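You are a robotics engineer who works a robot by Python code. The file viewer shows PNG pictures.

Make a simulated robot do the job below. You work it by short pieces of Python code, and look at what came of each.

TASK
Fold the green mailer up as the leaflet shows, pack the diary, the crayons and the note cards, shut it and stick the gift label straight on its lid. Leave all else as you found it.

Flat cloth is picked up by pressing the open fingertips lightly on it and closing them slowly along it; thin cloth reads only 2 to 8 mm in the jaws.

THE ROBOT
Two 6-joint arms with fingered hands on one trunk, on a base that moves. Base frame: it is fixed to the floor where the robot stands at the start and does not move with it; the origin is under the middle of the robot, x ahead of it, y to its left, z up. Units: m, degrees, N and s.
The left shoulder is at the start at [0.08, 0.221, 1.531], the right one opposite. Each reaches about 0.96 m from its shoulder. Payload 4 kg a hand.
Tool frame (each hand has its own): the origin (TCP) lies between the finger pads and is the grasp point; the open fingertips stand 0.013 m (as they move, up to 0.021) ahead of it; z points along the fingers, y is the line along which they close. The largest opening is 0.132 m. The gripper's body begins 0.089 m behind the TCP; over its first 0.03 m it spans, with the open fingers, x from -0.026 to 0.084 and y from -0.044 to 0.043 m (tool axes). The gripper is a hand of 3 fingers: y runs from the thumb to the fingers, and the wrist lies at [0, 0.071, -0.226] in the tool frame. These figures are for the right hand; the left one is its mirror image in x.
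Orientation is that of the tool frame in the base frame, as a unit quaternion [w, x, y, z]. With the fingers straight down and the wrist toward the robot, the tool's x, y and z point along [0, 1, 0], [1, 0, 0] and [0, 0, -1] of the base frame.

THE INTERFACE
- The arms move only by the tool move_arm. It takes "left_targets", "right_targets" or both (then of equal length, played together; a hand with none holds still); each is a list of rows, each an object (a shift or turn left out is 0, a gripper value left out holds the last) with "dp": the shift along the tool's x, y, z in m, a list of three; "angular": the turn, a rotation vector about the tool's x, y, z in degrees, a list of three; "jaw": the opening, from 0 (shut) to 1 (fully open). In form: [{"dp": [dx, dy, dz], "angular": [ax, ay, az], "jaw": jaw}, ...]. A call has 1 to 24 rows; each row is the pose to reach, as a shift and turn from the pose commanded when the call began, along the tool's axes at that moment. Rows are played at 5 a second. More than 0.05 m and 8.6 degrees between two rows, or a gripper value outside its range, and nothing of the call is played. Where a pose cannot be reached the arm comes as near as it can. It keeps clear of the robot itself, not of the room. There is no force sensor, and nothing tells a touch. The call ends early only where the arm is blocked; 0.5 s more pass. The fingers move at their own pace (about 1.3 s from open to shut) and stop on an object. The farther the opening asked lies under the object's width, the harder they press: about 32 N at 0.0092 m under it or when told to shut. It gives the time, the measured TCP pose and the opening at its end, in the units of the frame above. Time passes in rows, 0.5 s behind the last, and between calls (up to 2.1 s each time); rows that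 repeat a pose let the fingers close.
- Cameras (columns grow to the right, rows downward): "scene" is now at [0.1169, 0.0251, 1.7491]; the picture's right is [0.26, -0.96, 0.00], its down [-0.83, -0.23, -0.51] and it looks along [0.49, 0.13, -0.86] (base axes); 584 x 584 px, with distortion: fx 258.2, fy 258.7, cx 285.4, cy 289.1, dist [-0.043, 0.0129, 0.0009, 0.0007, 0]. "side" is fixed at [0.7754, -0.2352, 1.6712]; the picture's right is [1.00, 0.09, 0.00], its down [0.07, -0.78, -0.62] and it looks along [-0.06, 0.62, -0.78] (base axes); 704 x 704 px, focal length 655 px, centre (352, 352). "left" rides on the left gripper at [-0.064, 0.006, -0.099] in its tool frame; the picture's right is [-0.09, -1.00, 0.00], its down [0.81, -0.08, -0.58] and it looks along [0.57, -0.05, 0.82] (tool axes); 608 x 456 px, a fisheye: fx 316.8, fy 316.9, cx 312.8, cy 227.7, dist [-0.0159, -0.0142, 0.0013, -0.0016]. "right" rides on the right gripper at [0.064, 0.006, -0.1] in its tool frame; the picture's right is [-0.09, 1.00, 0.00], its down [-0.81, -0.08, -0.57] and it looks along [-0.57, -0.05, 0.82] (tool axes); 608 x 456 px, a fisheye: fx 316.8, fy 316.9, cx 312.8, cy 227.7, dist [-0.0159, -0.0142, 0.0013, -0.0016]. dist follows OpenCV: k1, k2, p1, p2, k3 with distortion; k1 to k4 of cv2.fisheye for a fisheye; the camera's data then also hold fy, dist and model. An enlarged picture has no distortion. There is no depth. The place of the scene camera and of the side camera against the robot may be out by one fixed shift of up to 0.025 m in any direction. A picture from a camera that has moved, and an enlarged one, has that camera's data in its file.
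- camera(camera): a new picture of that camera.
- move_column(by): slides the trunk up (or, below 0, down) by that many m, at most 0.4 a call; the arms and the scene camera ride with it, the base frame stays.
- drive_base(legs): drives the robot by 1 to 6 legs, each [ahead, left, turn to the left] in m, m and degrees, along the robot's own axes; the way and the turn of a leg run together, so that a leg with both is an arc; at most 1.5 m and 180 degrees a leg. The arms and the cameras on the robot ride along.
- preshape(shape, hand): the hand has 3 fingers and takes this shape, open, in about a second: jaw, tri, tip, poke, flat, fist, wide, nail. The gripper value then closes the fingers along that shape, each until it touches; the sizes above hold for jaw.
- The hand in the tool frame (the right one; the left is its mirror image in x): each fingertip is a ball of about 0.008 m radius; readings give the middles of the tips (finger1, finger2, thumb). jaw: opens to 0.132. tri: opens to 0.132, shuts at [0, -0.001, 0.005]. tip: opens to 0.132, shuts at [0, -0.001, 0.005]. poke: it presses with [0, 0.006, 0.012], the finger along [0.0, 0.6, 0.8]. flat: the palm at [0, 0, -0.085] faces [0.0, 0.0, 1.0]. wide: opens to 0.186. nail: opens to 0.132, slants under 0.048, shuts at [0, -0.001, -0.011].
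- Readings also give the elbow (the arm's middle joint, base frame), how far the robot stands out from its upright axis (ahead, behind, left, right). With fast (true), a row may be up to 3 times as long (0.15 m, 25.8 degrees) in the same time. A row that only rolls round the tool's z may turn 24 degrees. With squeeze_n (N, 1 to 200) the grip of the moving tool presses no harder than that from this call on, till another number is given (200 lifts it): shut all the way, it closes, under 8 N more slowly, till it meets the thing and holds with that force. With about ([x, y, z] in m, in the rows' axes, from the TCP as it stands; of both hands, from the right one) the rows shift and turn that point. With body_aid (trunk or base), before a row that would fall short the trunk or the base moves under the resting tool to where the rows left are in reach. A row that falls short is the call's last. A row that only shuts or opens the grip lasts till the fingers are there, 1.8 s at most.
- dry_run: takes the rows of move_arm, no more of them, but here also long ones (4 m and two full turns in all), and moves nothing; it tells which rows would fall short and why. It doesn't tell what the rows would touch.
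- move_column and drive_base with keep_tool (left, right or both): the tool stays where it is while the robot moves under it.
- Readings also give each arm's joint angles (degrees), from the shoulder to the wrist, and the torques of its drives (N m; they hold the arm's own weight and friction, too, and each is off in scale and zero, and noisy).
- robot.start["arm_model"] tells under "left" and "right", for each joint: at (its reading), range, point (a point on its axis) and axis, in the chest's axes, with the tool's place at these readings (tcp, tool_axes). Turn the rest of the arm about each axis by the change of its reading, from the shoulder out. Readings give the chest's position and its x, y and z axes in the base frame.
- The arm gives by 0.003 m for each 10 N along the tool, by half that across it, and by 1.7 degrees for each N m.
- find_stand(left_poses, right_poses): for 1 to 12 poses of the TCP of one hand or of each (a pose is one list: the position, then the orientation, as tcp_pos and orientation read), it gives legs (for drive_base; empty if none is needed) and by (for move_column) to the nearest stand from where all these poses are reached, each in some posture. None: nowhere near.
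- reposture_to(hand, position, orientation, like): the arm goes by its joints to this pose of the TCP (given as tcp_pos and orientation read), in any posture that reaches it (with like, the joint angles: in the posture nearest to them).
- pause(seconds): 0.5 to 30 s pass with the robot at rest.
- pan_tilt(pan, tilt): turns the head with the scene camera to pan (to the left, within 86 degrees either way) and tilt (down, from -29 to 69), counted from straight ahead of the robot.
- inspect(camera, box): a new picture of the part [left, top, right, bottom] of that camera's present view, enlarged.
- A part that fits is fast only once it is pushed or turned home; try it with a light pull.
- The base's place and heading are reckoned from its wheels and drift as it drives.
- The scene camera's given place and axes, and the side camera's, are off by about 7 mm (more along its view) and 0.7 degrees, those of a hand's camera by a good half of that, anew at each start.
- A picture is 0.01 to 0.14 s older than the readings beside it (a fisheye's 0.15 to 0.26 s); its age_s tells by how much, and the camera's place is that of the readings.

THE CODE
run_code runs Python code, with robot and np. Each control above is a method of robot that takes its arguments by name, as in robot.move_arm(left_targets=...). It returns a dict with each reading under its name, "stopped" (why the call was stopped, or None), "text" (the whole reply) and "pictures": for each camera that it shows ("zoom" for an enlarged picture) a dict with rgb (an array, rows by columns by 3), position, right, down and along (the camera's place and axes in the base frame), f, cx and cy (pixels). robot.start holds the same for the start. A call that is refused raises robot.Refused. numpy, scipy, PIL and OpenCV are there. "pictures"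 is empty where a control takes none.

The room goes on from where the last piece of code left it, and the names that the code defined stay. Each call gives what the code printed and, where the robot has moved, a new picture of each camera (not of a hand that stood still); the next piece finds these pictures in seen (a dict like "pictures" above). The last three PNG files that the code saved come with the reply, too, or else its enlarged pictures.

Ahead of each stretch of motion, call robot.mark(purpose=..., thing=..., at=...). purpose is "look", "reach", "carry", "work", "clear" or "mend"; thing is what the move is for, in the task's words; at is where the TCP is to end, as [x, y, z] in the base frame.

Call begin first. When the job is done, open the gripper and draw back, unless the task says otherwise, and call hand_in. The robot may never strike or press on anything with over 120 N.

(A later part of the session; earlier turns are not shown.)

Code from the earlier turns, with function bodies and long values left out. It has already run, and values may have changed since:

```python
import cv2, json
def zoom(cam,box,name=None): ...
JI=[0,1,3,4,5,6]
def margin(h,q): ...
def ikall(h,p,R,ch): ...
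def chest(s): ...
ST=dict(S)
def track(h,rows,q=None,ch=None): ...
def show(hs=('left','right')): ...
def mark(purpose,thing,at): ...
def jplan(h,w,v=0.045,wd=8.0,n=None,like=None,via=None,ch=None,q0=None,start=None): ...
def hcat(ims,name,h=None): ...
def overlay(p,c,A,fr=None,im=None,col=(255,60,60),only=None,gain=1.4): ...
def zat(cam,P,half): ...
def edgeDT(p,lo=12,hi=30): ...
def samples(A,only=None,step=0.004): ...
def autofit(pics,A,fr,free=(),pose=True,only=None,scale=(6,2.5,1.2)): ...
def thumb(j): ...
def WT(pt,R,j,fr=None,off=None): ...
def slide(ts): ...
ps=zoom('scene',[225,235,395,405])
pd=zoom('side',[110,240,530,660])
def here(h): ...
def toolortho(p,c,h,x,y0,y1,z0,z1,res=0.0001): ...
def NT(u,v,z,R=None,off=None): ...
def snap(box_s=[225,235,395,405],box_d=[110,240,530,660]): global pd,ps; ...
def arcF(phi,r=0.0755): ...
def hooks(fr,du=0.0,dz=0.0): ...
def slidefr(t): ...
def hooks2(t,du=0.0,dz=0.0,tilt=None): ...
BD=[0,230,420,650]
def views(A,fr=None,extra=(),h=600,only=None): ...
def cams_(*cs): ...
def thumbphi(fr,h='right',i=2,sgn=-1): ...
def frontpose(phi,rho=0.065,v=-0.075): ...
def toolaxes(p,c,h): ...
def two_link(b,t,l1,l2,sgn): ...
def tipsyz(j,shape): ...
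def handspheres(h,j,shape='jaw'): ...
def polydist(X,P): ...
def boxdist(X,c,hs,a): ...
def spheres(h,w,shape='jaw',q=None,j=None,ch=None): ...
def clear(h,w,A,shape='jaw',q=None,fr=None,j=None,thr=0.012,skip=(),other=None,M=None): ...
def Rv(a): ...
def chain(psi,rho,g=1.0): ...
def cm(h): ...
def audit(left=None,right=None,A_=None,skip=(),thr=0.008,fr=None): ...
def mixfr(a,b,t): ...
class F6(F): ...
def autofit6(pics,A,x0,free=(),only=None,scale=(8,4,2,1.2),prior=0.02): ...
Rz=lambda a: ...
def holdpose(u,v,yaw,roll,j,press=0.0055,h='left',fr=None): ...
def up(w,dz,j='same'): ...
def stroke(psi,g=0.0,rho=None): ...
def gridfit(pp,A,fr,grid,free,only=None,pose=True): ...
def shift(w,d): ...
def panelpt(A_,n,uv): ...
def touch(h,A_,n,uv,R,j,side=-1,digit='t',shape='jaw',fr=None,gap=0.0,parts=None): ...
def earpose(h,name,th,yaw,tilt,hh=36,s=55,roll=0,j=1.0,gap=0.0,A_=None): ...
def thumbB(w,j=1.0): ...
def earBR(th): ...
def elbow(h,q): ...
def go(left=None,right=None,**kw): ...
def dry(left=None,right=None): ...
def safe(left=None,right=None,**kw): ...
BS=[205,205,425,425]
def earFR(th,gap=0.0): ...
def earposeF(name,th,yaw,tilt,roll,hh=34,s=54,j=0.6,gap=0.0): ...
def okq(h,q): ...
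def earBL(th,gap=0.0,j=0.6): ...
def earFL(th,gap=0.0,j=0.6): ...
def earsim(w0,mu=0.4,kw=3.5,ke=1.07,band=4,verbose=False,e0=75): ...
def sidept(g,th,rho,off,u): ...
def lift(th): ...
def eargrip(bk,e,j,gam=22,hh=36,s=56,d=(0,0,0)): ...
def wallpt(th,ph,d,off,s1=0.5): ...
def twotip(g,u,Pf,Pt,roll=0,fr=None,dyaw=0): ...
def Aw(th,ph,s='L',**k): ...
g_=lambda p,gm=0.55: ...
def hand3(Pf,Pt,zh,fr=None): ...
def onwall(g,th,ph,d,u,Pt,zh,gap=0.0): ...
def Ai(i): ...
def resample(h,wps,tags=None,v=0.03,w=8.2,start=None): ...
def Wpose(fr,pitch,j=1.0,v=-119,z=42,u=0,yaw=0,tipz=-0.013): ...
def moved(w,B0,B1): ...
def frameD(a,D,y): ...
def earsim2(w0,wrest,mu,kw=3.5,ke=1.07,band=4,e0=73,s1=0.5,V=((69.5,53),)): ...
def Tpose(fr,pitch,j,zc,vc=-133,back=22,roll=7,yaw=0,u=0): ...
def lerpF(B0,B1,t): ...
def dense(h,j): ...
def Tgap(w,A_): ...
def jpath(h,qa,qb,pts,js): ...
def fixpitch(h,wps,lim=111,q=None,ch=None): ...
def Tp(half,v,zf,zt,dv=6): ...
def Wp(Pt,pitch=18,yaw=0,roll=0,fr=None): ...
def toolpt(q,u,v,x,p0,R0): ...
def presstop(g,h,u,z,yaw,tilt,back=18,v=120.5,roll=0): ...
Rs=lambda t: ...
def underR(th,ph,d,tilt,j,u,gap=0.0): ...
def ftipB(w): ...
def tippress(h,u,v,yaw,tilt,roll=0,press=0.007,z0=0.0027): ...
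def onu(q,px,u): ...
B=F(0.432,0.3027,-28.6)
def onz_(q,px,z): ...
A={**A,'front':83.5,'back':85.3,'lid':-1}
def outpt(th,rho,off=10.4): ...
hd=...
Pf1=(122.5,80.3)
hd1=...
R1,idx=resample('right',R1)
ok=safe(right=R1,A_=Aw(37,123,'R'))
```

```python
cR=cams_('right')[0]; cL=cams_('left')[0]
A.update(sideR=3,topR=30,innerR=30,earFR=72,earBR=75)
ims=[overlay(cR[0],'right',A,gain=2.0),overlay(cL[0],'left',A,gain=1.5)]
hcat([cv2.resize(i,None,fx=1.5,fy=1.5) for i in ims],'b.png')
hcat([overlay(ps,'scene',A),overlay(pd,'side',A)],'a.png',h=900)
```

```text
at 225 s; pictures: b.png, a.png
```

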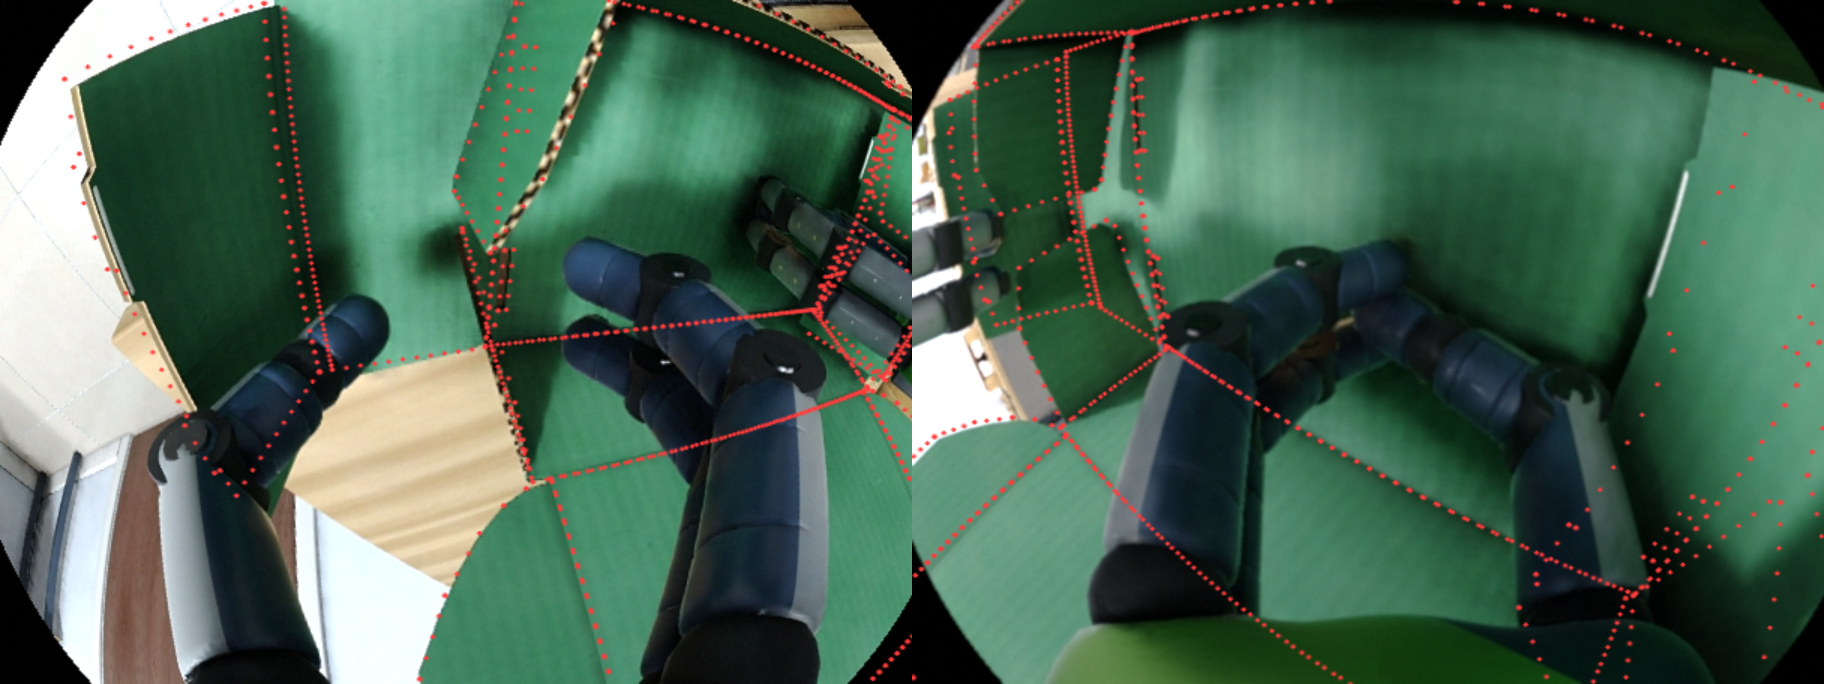

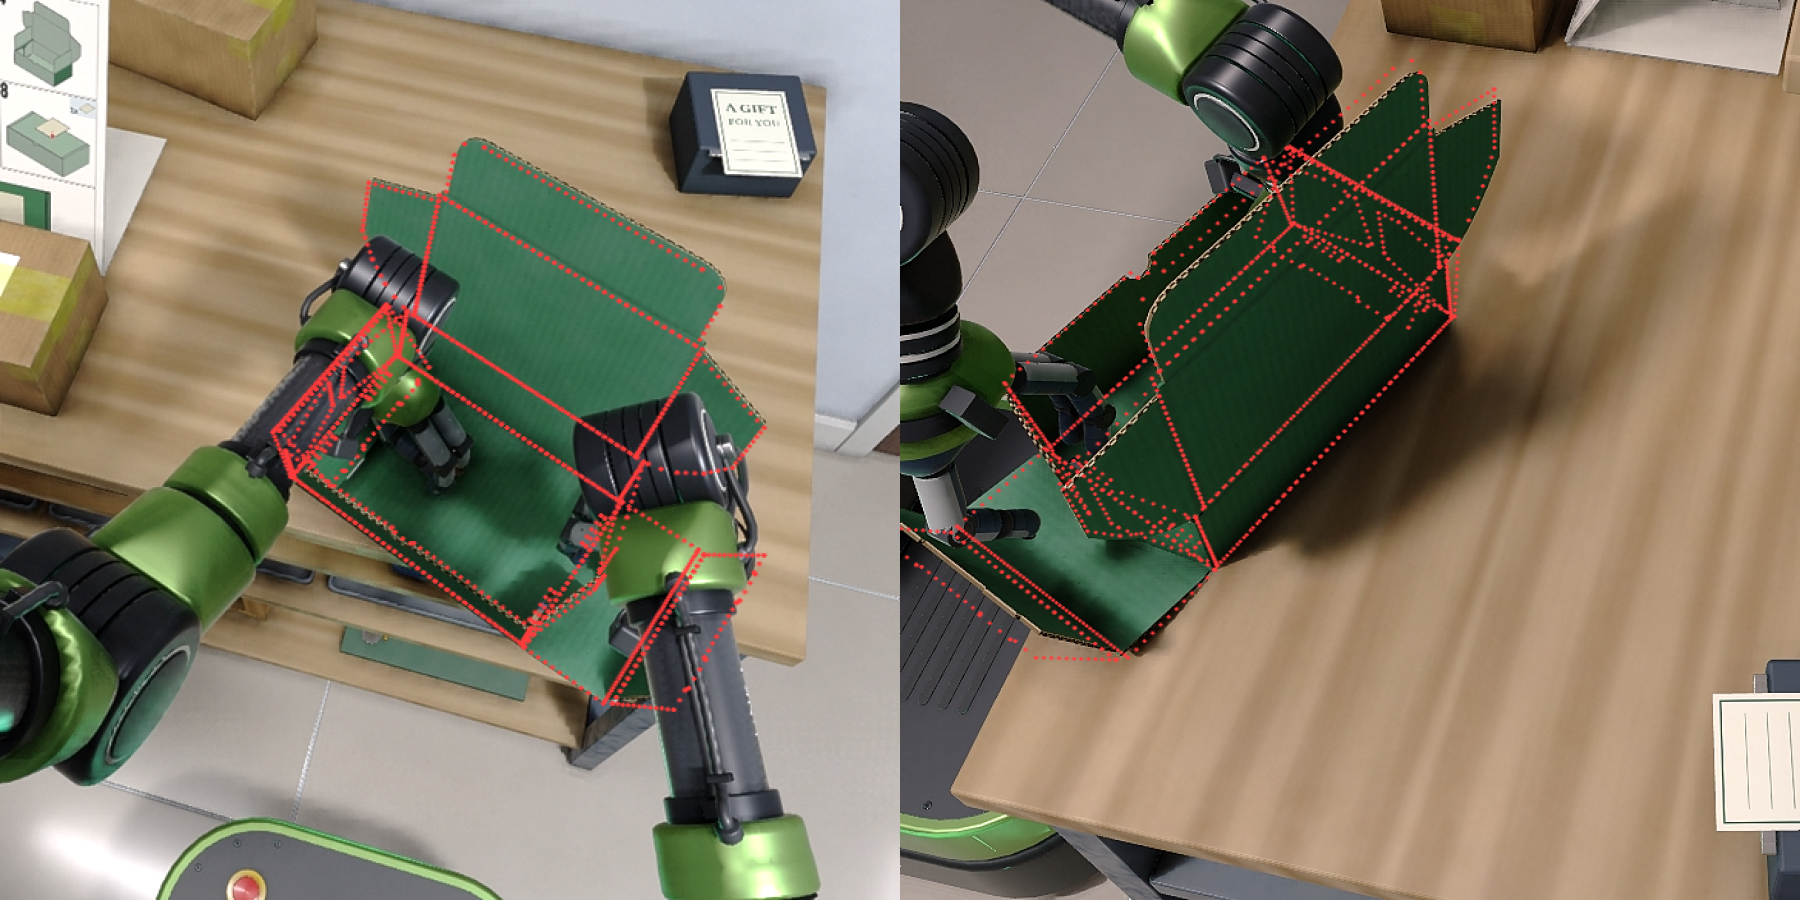

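```python
A.update(sideR=3,topR=32,innerR=32)
fr_,A2=autofit([cR,(pd,'side'),cL],A,B,free=('sideR','topR','innerR','earFR','earBR','front','back'),pose=False,only=('side','top','inner','ear','front','back'),scale=(3,1.5))
hcat([cv2.resize(overlay(cR[0],'right',A2,gain=2.0),None,fx=1.5,fy=1.5),overlay(pd,'side',A2)],'b.png')
seq=[(3,64,(148,122),(222,101)),(3,64,(160,140),(257,91)),(3,64,(166,141),(251,50)),(3,64,(170,136),(229,9)),(3,64,(172,134),(204,-9))]
for th,rho,Pf in[(7,72,(176,141)),(15,68,(180,150)),(25,65,(178,154)),(35,63,(170,156)),(45,62,(158,154)),(56,61,(140,147))]: seq.append((th,64,Pf,outpt(th,rho)))
for th,ph in[(66,66),(75,71),(83,78),(89,85),(91,92)]: seq.append((th,ph,wallpt(th,ph,57,9.4 if th>70 else 13),outpt(th,60)))
Wp_=[twotip(-1,-6-14*min(1,(i+1)/3),Pf,Pt,roll=-9,dyaw=8*(max(0,1-(i+1)/3) if i<8 else min(0.5,(i-8)/10))) for i,(th,ph,Pf,Pt) in enumerate(seq)]
R2,idx=resample('right',Wp_,v=0.04)
for w,i in zip(R2,idx): print(seq[i][:2],ftipB(w),(B.inv(w[0]+w[1]@thumb(w[2]))*1000).round(1),round(w[2],2))
ok=audit(right=R2,A_=lambda i:Aw(seq[idx[i]][0],seq[idx[i]][1],'R',earFR=75 if idx[i]<8 else 90,earBR=75 if idx[i]<8 else 90))
print(ok)
```

```text
fit [0.432  0.3027 0.8012] -28.6 {'sideR': np.float64(-28.4), 'topR': np.float64(563.6), 'innerR': np.float64(-474.6), 'earFR': np.float64(71.0), 'earBR': np.float64(72.4), 'front': np.float64(83.8), 'back': np.float64(88.5)} inl 0.24
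(3, 64) [  -8.4 -135.2  101. ] [  -0.6 -203.    85.7] 0.4
(3, 64) [ -10.7 -148.   122. ] [  -4.  -221.6  102.1] 0.45
(3, 64) [ -13.2 -153.5  130.3] [  -7.3 -239.8   97.7] 0.57
(3, 64) [ -15.3 -160.   140. ] [ -11.  -257.    92.1] 0.7
(3, 64) [ -16.9 -160.9  140.2] [ -14.  -256.1   78.4] 0.74
(3, 64) [ -18.5 -162.9  140.6] [ -17.1 -254.3   64.6] 0.78
(3, 64) [ -20. -166.  141.] [ -20.2 -251.4   51. ] 0.82
(3, 64) [ -20.  -166.4  139.6] [ -20.2 -245.    36.9] 0.86
(3, 64) [ -20.  -167.8  138. ] [ -20.2 -237.8   23.2] 0.89
(3, 64) [ -20. -170.  136.] [ -20.2 -229.7    9.8] 0.93
(3, 64) [ -20.  -170.7  135.3] [ -20.2 -217.6    0.4] 0.96
(3, 64) [ -20. -172.  134.] [ -20.2 -204.9   -8.4] 0.98
(7, 64) [ -20. -176.  141.] [ -20.2 -199.6    0.3] 0.96
(15, 64) [ -20. -180.  150.] [ -20.2 -195.3    9.4] 0.95
(25, 64) [ -20. -178.  154.] [ -20.2 -190.3   19.8] 0.9
(35, 64) [ -20. -170.  156.] [ -20.2 -184.5   29.4] 0.84
(45, 64) [ -20. -158.  154.] [ -19.9 -178.1   38.3] 0.76
(56, 64) [ -20. -140.  147.] [ -19.3 -169.6   46.7] 0.67
(66, 66) [ -20.  -127.2  128. ] [ -18.8 -160.6   52.6] 0.5
(75, 71) [ -20.  -113.9  124.4] [ -18.  -156.5   54.8] 0.49
(75, 71) [ -20.  -101.2  120.3] [ -17.3 -152.    57.5] 0.49
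(83, 78) [-20.  -90.7 115. ] [ -16.5 -148.1   58.9] 0.48
(83, 78) [-20.  -80.8 109.4] [ -15.7 -143.8   60.6] 0.48
(89, 85) [-20.  -73.7 103.4] [ -15.5 -140.8   61.3] 0.47
(89, 85) [-20.  -67.1  97.2] [ -15.2 -137.4   62.2] 0.47
(91, 92) [-20.  -62.3  87.8] [ -15.1 -135.1   62.5] 0.46
right 26 rows; min margin 6 err 0.0 min elbow 90.0 max step 9.0 end [ -24.   -4.  103.  -21. -106.  -48.]
  near (mm,row): {'r:ttip/sideR': (0, 12), 'r:ttip/innerR': (4, 10), 'r:thumb/sideR': (1, 13), 'r:thumb/innerR': (0, 12), 'r:ftip/innerR': (-2, 22), 'r:ttip/earFR': (2, 25)}
True
at 225 s; pictures: b.png
```

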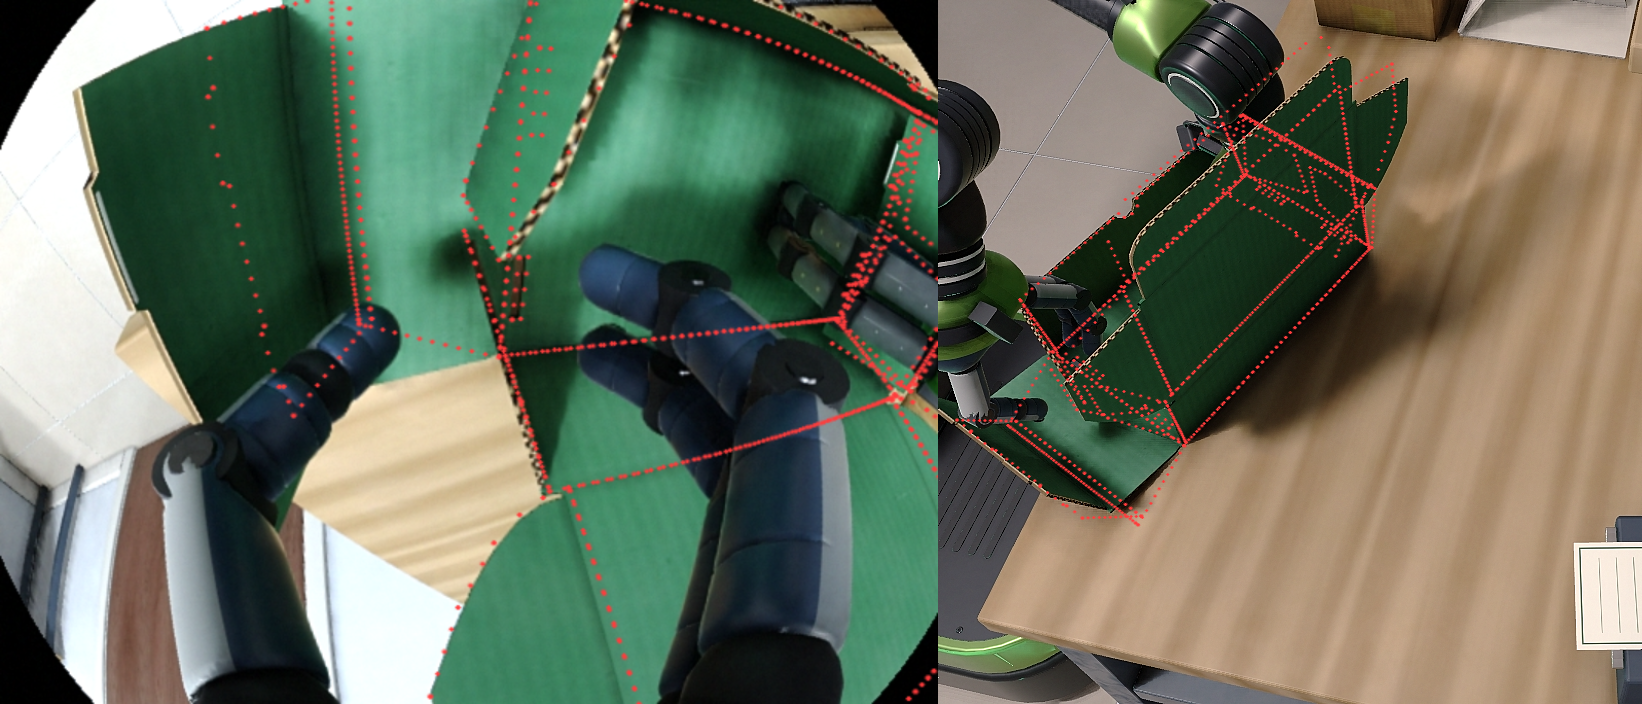

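```python
A.update(sideR=3,topR=33,innerR=33,earFR=71,earBR=72)
seq=[(3,66,(148,122),(222,102)),(3,66,(160,140),(257,92)),(3,66,(166,141),(251,50)),(3,66,(170,136),(229,9)),(3,66,(172,134),(204,-9))]
for th,rho,Pf in[(9,71,(177,143)),(20,66,(179,152)),(32,63,(172,155)),(44,62,(159,154)),(56,61,(140,147))]: seq.append((th,66,Pf,outpt(th,rho)))
for th,ph in[(66,68),(75,72),(84,78),(90,84)]: seq.append((th,ph,wallpt(th,ph,57,9.4 if th>70 else 13),outpt(th,60)))
Wp_=[twotip(-1,-6-14*min(1,(i+1)/3),Pf,Pt,roll=-9,dyaw=8*(max(0,1-(i+1)/3) if i<8 else min(0.4,(i-8)/10))) for i,(th,ph,Pf,Pt) in enumerate(seq)]
R2,idx=resample('right',Wp_,v=0.04)
print(len(R2))
if len(R2)<=24 and safe(right=R2,A_=lambda i:Aw(seq[idx[i]][0],seq[idx[i]][1],'R',earFR=72 if idx[i]<8 else 90,earBR=72 if idx[i]<8 else 90)):
    mark('mend','green mailer: right side wall',R2[-1][0])
    r=go(right=R2); show(['left'])
    obs=snap(BS,BD); A.update(sideR=90,topR=42,innerR=42,earFR=90,earBR=90)
    hcat([overlay(ps,'scene',A),overlay(pd,'side',A)],'a.png',h=900)
    cR=cams_('right')[0]; cL=cams_('left')[0]
    hcat([cv2.resize(i,None,fx=1.5,fy=1.5) for i in [overlay(cR[0],'right',A,gain=1.8),overlay(cL[0],'left',A,gain=1.5)]],'b.png')
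```

```text
25
at 225 s; pictures: none, as the robot has not moved
```

```python
print(idx)
seq[-1]=(90,82,wallpt(90,82,57,9.4),outpt(90,60)); seq[-2]=(85,79,wallpt(85,79,57,9.4),outpt(85,60))
Wp_=[twotip(-1,-6-14*min(1,(i+1)/3),Pf,Pt,roll=-9,dyaw=8*(max(0,1-(i+1)/3) if i<8 else min(0.4,(i-8)/10))) for i,(th,ph,Pf,Pt) in enumerate(seq)]
R2,idx=resample('right',Wp_,v=0.04,w=8.5)
print(len(R2))
if len(R2)<=24 and safe(right=R2,A_=lambda i:Aw(seq[idx[i]][0],seq[idx[i]][1],'R',earFR=72 if idx[i]<8 else 90,earBR=72 if idx[i]<8 else 90)):
    mark('mend','green mailer: right side wall',R2[-1][0])
    r=go(right=R2); show(['left'])
    obs=snap(BS,BD); A.update(sideR=90,topR=41,innerR=41,earFR=90,earBR=90)
    hcat([overlay(ps,'scene',A),overlay(pd,'side',A)],'a.png',h=900)
    cR=cams_('right')[0]; cL=cams_('left')[0]
    hcat([cv2.resize(i,None,fx=1.5,fy=1.5) for i in [overlay(cR[0],'right',A,gain=1.8),overlay(cL[0],'left',A,gain=1.5)]],'b.png')
```

```text
[0, 0, 1, 1, 2, 2, 2, 3, 3, 3, 4, 4, 5, 6, 7, 8, 9, 10, 10, 11, 11, 12, 12, 13, 13]
24
right 24 rows; min margin 5 err 0.0 min elbow 91.0 max step 9.0 end [ -19.   -8.  107.  -14. -100.  -49.]
  near (mm,row): {'r:ttip/sideR': (0, 12), 'r:ttip/innerR': (4, 10), 'r:thumb/sideR': (1, 12), 'r:thumb/innerR': (1, 12), 'r:ftip/innerR': (-2, 20), 'r:ttip/earFR': (3, 23)}
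right B [ -20.4 -104.1   86.5] err(mm,B) [-1.7 -0.7  1.7] ang 0.28 open 0.0643 q [ -19.   -8.  107.  -14. -100.  -48.] tq [-0.9  6.9  8.   0.   0.2 -0.1]
   tips B [[-33.1, -66.8, 99.4], [-9.9, -66.7, 102.3], [-17.6, -138.0, 63.8]]
left B [-0.9 17.7 12.7] err(mm,B) [0.8 2.5 5.5] ang 0.23 open 0.0 q [-18.  15.  66.  -7. -80. -95.] tq [ 1.   7.1  1.3 -0.2  0.4  0.3]
   tips B [[-12.7, 13.8, 11.9], [10.7, 12.4, 11.9], [-0.8, 16.3, 12.8]]
at 231 s; pictures: scene, right, side, a.png, b.png
```

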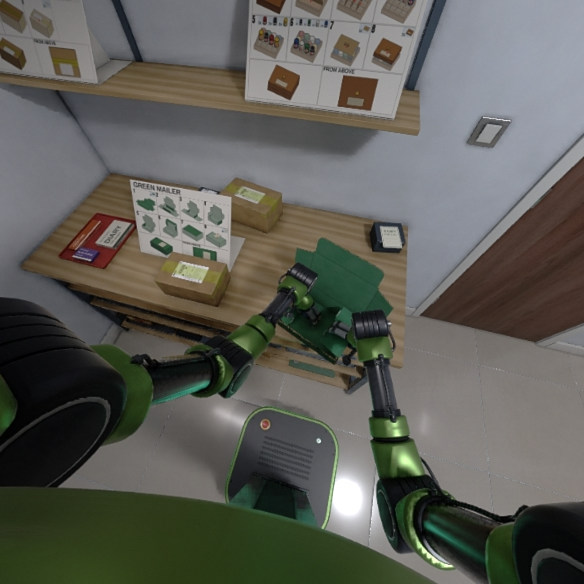

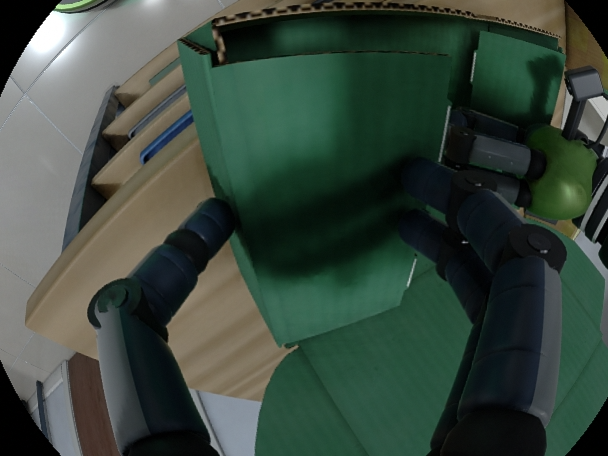

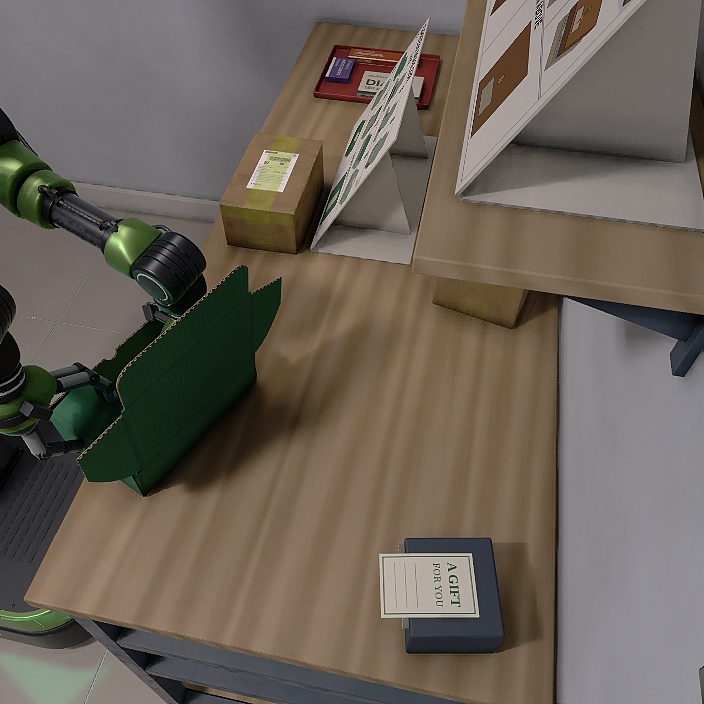

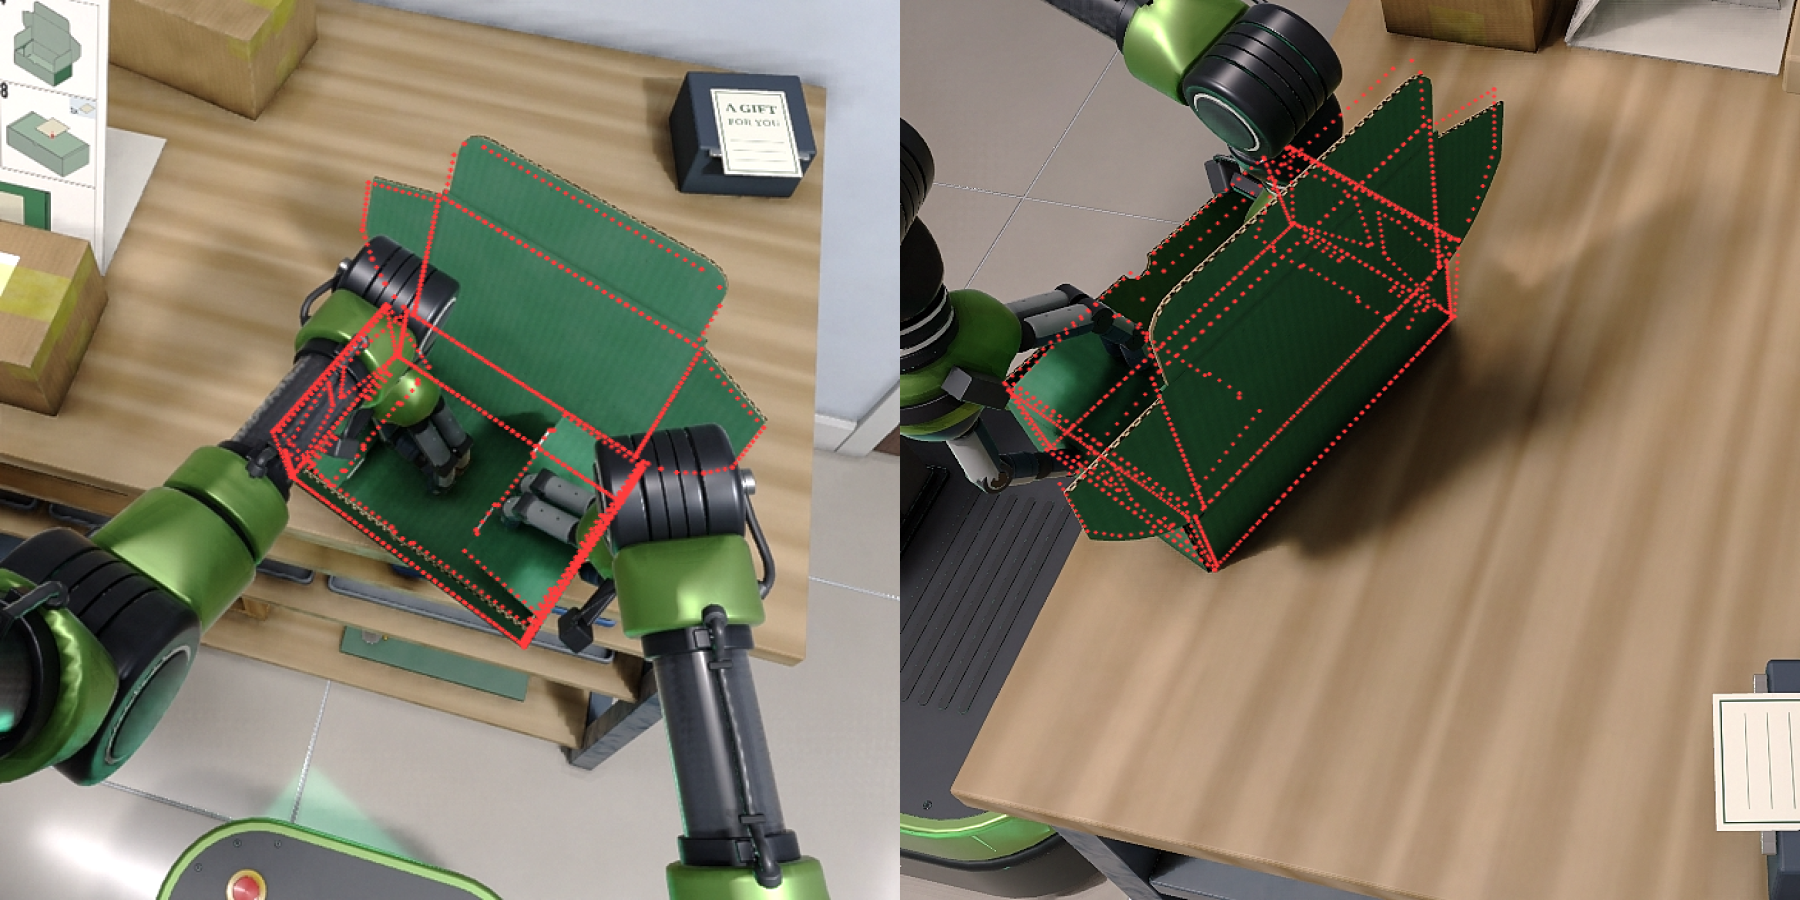

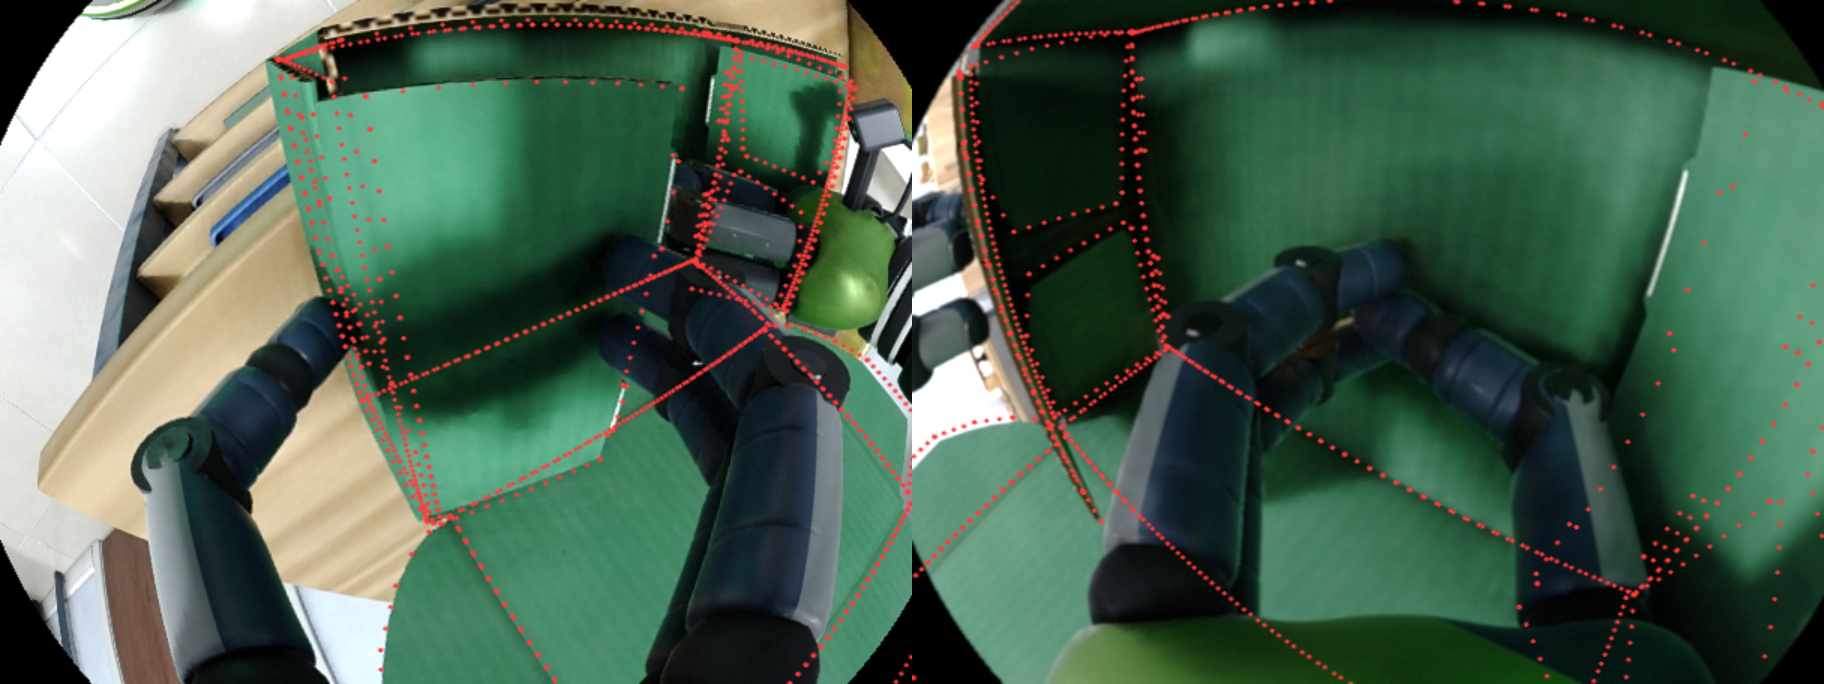

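```python
z1=zoom('right',[150,0,290,140]); z2=zoom('right',[230,290,370,430]); z3=zoom('right',[440,20,608,260])
hcat([g_(z1),g_(z2),g_(z3)],'a.png',h=600)
def palmgrip(g,h,u,Pi,Po,psi=45,fr=None):
    """thumb inside at Pi, fingers outside at Po (|v|,z in mm); hand leans toward the box front by psi"""
    zh=[np.sin(np.radians(psi)),0,-np.cos(np.radians(psi))]
    w=hand3((u,g*Po[0],Po[1]),(u,g*Pi[0],Pi[1]),zh,fr)
    xv=abs((w[1][:,0]@(fr or B).R)[1])*12
    return hand3((u,g*(Po[0]+xv),Po[1]),(u,g*Pi[0],Pi[1]),zh,fr)
ch=chest(ST)
for nm_,w in[('start',palmgrip(1,'left',45,wallpt(75,115,50,10.4),outpt(75,55,9.4))),('mid',palmgrip(1,'left',45,wallpt(90,130,50,10.4),outpt(90,48,9.4))),('end',palmgrip(1,'left',45,(109,28),(135.4,28)))]:
    print(nm_,round(w[2],2),[(q[JI].round().tolist(),okq('left',q)) for q in ikall('left',w[0],w[1],ch) if margin('left',q)>0])
```

```text
start 0.4 [([9.0, 7.0, 67.0, 80.0, -83.0, 31.0], np.True_), ([9.0, 7.0, 67.0, -100.0, 83.0, -149.0], np.True_)]
mid 0.34 [([1.0, 2.0, 78.0, 64.0, -73.0, 35.0], np.True_), ([1.0, 2.0, 78.0, -116.0, 73.0, -146.0], np.True_)]
end 0.07 [([1.0, 3.0, 74.0, 60.0, -69.0, 30.0], np.True_), ([1.0, 3.0, 74.0, -120.0, 69.0, -150.0], np.True_)]
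at 231 s; pictures: a.png
```

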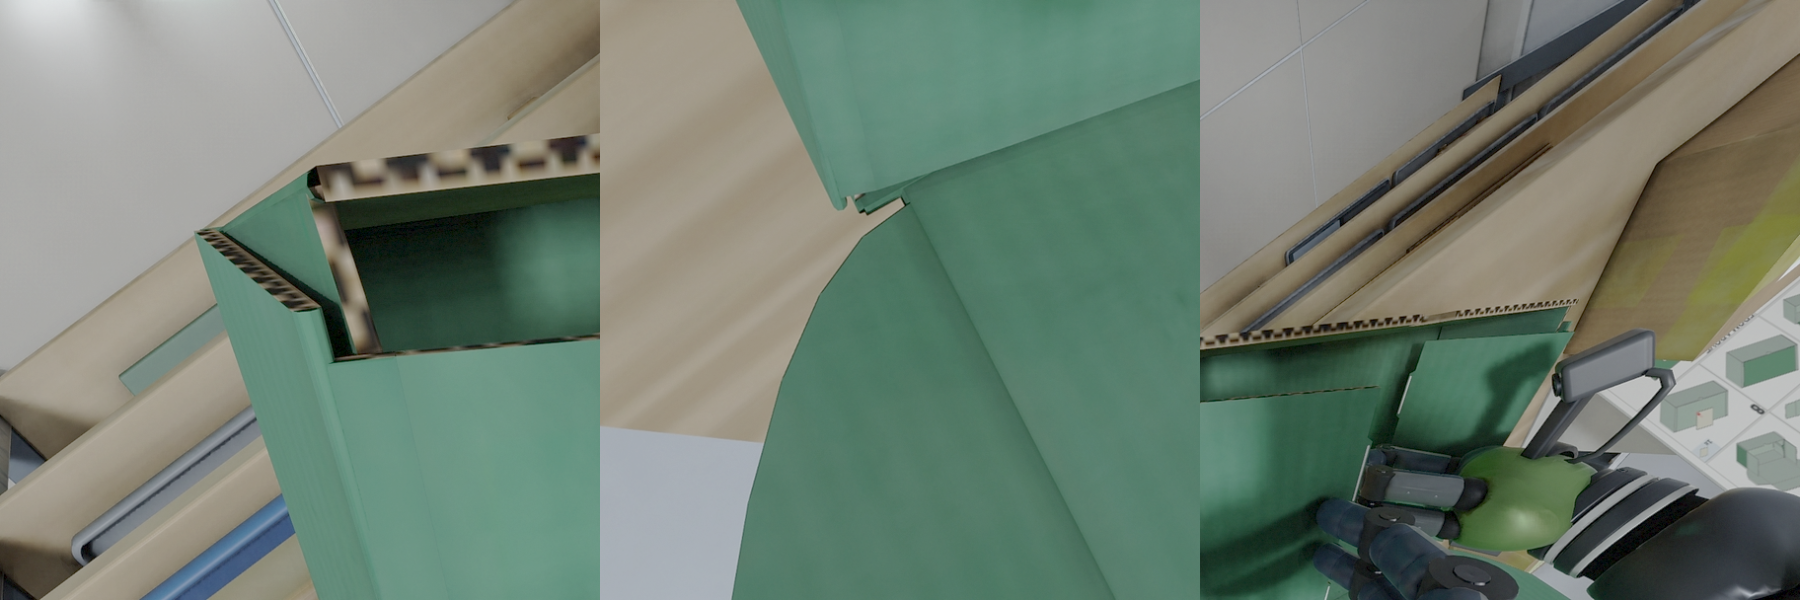

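```python
A.update(front=81.5,back=83.5,sideR=89,topR=41,innerR=41)
Rr=[twotip(-1,-20,wallpt(90,ph,d,9.4),(136.0,zt),roll=-9,dyaw=3.2) for ph,d,zt in[(92,56,60),(102,55,58),(112,54,56),(122,53,54)]]
Rr,_=resample('right',Rr)
l0=cm('left')
l1=[l0[0]+B.R@np.array([0,-0.004,0.035]),l0[1],0.0]
l2=[l0[0]+B.R@np.array([-0.005,0.0,0.075]),l0[1],0.0]
Lpre=shift(palmgrip(1,'left',40,(82,98),(172,78)),[-0.02,0,0.02])
print(Lpre[2])
Lt=jplan('left',Lpre,like=[5,5,0,70,70,-78,33],start=l2,via=[0,0,0.045],wd=8.2)
Rl=[l0]*len(Rr)+[l1,l2]+Lt
print(len(Rr),len(Lt))
for w in Rl[len(Rr):]: print((B.inv(w[0])*1000).round(),round(w[2],2))
Ax=lambda i:Aw(90,min(122,92+10*i),'R',**({} if i<len(Rr)+1 else dict(sideL=72,topL=50,innerL=65)))
print(audit(Rl,Rr,A_=Ax))
```

```text
0.5841423303150921
4 23
[-2. 11. 42.] 0.0
[-7. 15. 82.] 0.0
[-3. 13. 86.] 0.01
[ 5. 11. 94.] 0.04
[ 14.   9. 102.] 0.07
[ 22.  10. 112.] 0.09
[ 30.  12. 120.] 0.12
[ 37.  16. 129.] 0.15
[ 44.  21. 137.] 0.17
[ 49.  28. 144.] 0.2
[ 54.  35. 150.] 0.23
[ 58.  44. 154.] 0.25
[ 60.  53. 157.] 0.28
[ 62.  62. 159.] 0.31
[ 62.  72. 159.] 0.33
[ 61.  81. 158.] 0.36
[ 59.  91. 155.] 0.39
[ 55.  99. 151.] 0.41
[ 51. 107. 146.] 0.44
[ 46. 114. 140.] 0.47
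[ 40. 119. 134.] 0.49
[ 34. 124. 127.] 0.52
[ 27. 127. 120.] 0.55
[ 20. 129. 114.] 0.57
[ 16. 129. 111.] 0.58
left 29 rows; min margin 18 err 0.0 min elbow 65.0 max step 9.0 end [  8.  -1.  88.  67. -84.  41.]
right 4 rows; min margin 1 err 0.0 min elbow 92.0 max step 5.0 end [ -30.    2.   92.  -31. -114.  -45.]
  near (mm,row): {'l:ttip/base': (-8, 0), 'l:thumb/base': (-7, 0), 'l:ftip/base': (-3, 0), 'l:thumb/innerL': (-1, 0), 'l:ttip/table': (-10, 0), 'l:thumb/table': (-4, 0), 'l:ftip/table': (-1, 0), 'r:ttip/earFR': (3, 0), 'r:ttip/sideR': (0, 0), 'r:ftip/innerR': (-2, 0), 'r:thumb/sideR': (6, 3)}
  LIMIT right
False
at 231 s; pictures: none, as the robot has not moved
```

```python
Rr=[twotip(-1,-20,wallpt(90,ph,d,9.4),(136.0,zt),roll=ro,dyaw=dy) for ph,d,zt,ro,dy in[(92,56,60,-11,4),(102,55,58,-12.5,4.5),(112,54,56,-14,5),(122,53,54,-15,5.5)]]
Rr,_=resample('right',Rr)
if safe(right=Rr,A_=lambda i:Aw(90,min(122,92+10*i),'R')):
    mark('work','green mailer: right inner wall',Rr[-1][0])
    r=go(right=Rr); show(['left'])
    A.update(sideR=89,topR=61,innerR=61)
    cR=cams_('right')[0]; cL=cams_('left')[0]
    hcat([cv2.resize(i,None,fx=1.5,fy=1.5) for i in [overlay(cR[0],'right',A,gain=1.8),overlay(cL[0],'left',A,gain=1.5)]],'b.png')
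```

```text
right 4 rows; min margin 4 err 0.0 min elbow 94.0 max step 6.0 end [ -32.   -1.   94.  -34. -111.  -42.]
  near (mm,row): {'r:ttip/earFR': (2, 3), 'r:ttip/sideR': (-1, 3), 'r:ftip/innerR': (-3, 2), 'r:thumb/sideR': (6, 3)}
right B [ -20.1 -103.9   65.1] err(mm,B) [-2.  -0.9  3.3] ang 0.17 open 0.0486 q [ -33.   -1.   94.  -34. -111.  -42.] tq [-1.6  9.1  7.1 -0.2  0.6 -0. ]
   tips B [[-33.5, -70.8, 60.4], [-9.5, -74.0, 67.1], [-16.4, -135.7, 57.7]]
left B [-0.8 17.8 12.7] err(mm,B) [0.9 2.6 5.5] ang 0.23 open 0.0 q [-18.  15.  66.  -7. -80. -94.] tq [ 0.9  6.3  1.  -0.1  0.3  0.3]
   tips B [[-12.7, 13.8, 11.9], [10.8, 12.5, 11.9], [-0.7, 16.3, 12.8]]
at 232 s; pictures: scene, right, side, b.png
```

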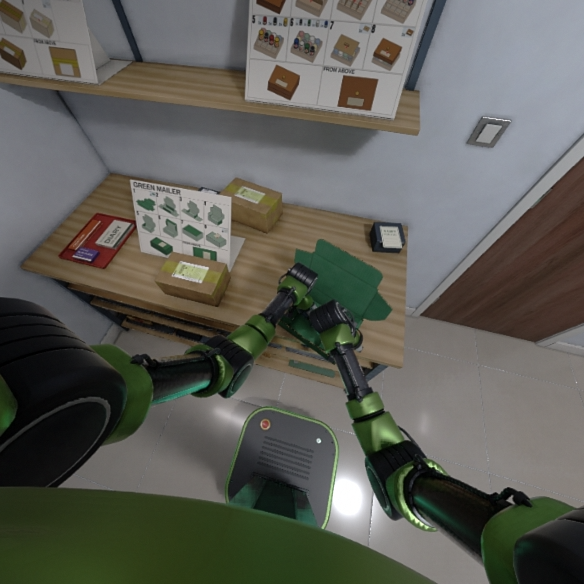

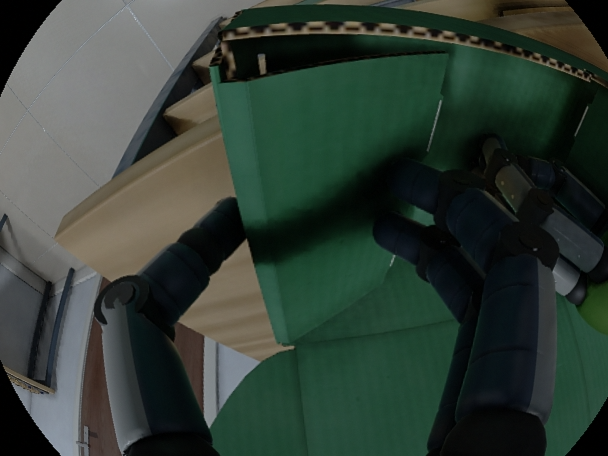

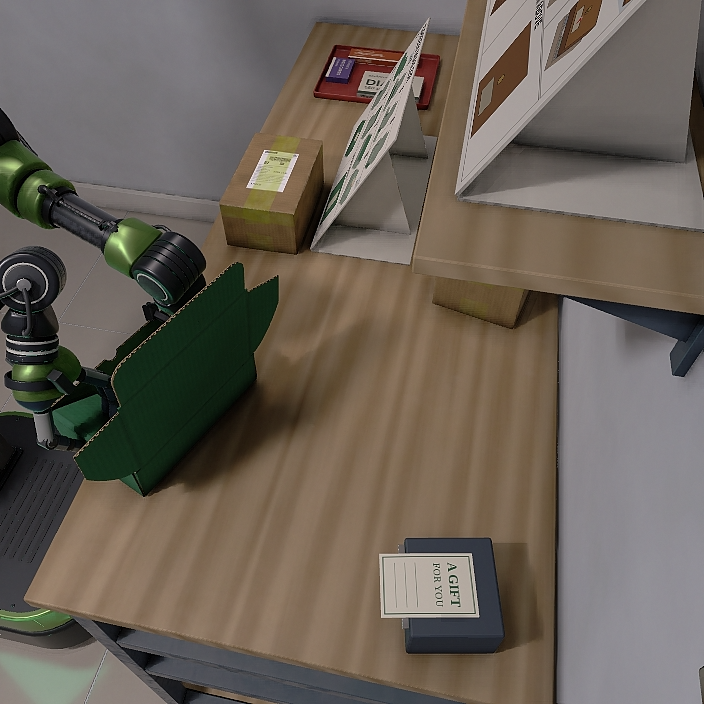

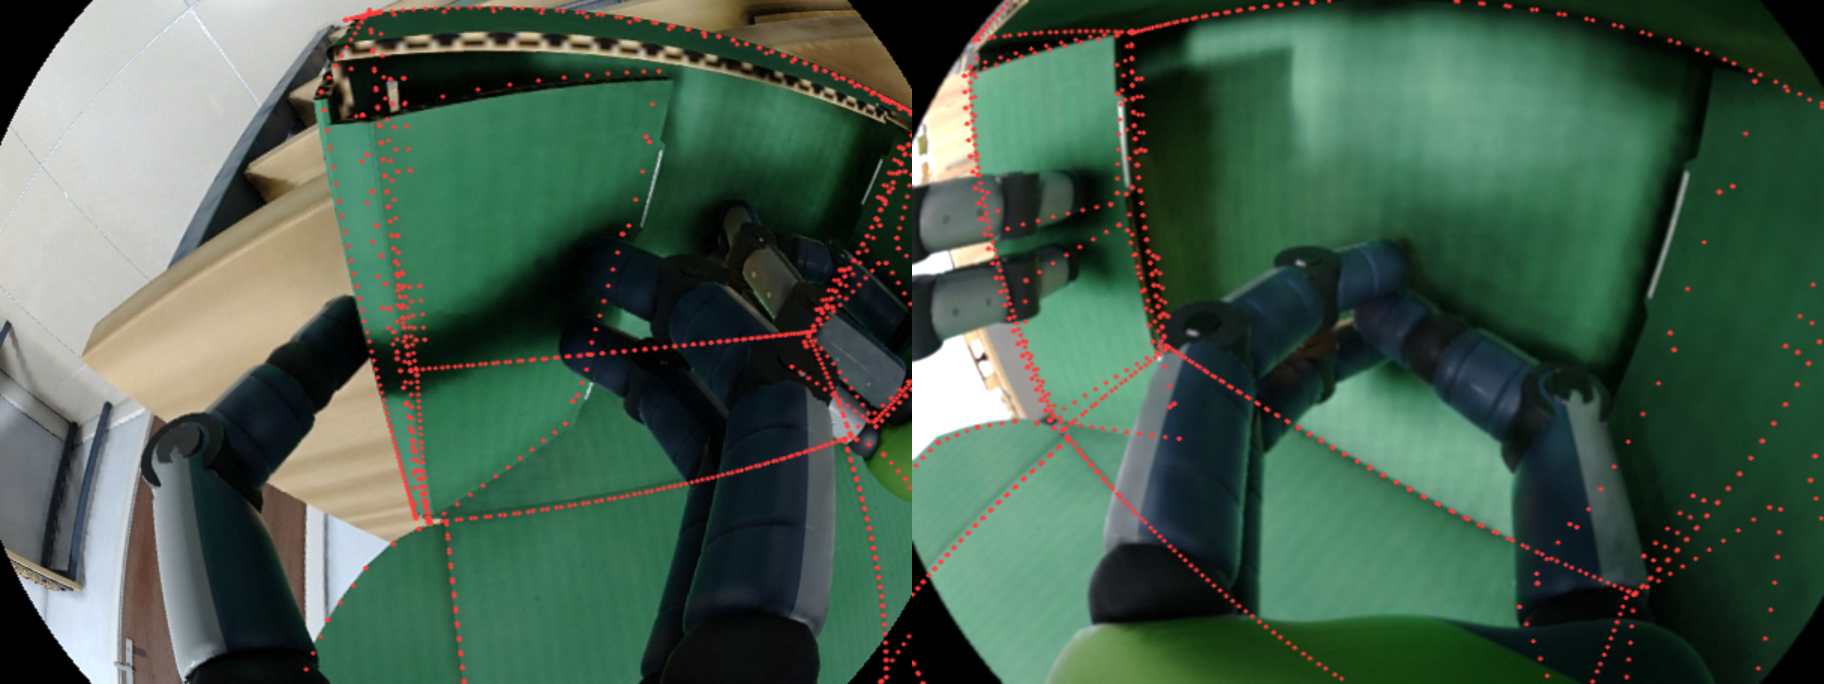

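```python
obs=snap(BS,BD)
fr_,A2=autofit(obs+[cR],A,B,free=('front','back','lid','wingR','wingL'),pose=False,only=('front','back','lid','wing','tuck'),scale=(4,2,1.2))
fr3,A3=autofit(obs+[cR,cL],A2,B,free=('front','back','lid','wingR','wingL'),pose=True,only=('base','front','back','lid','wing','tuck'),scale=(3,1.2))
z1=zoom('right',[190,0,290,100]); z2=zoom('right',[250,310,330,390])
hcat([g_(z1),g_(z2),overlay(pd,'side',A2,only=('front','back','lid','wing','tuck'))],'a.png',h=700)
```

```text
fit [0.432  0.3027 0.8012] -28.6 {'front': np.float64(80.9), 'back': np.float64(87.3), 'lid': np.float64(-4.1), 'wingR': np.float64(3.6), 'wingL': np.float64(-2.8)} inl 0.41
fit [0.4317 0.3023 0.8012] -28.38 {'front': np.float64(80.8), 'back': np.float64(86.4), 'lid': np.float64(-2.9), 'wingR': np.float64(5.4), 'wingL': np.float64(-2.4)} inl 0.34
at 232 s; pictures: none, as the robot has not moved
```

```python
hcat([g_(z1),g_(z2),overlay(pd,'side',A2,only=('front','back','lid','wing','tuck'))],'d.png',h=700)
import os; print(os.getcwd())
```

```text
/workdir/runs/start0
at 232 s; pictures: none, as the robot has not moved
```

```python
import time
for f in sorted(os.listdir('.')):
    if f.endswith('.png') and len(f)<8: print(f,os.path.getsize(f),round(time.time()-os.path.getmtime(f),1))
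print(len(os.listdir('.')))
```

```text
a.png 1527720 20.3
b.png 1311776 47.1
c.png 1199073 969.9
d.png 1527720 9.3
z1.png 972139 1174.6
z2.png 397139 1174.4
z3.png 331814 3796.7
14
at 232 s; pictures: none, as the robot has not moved
```

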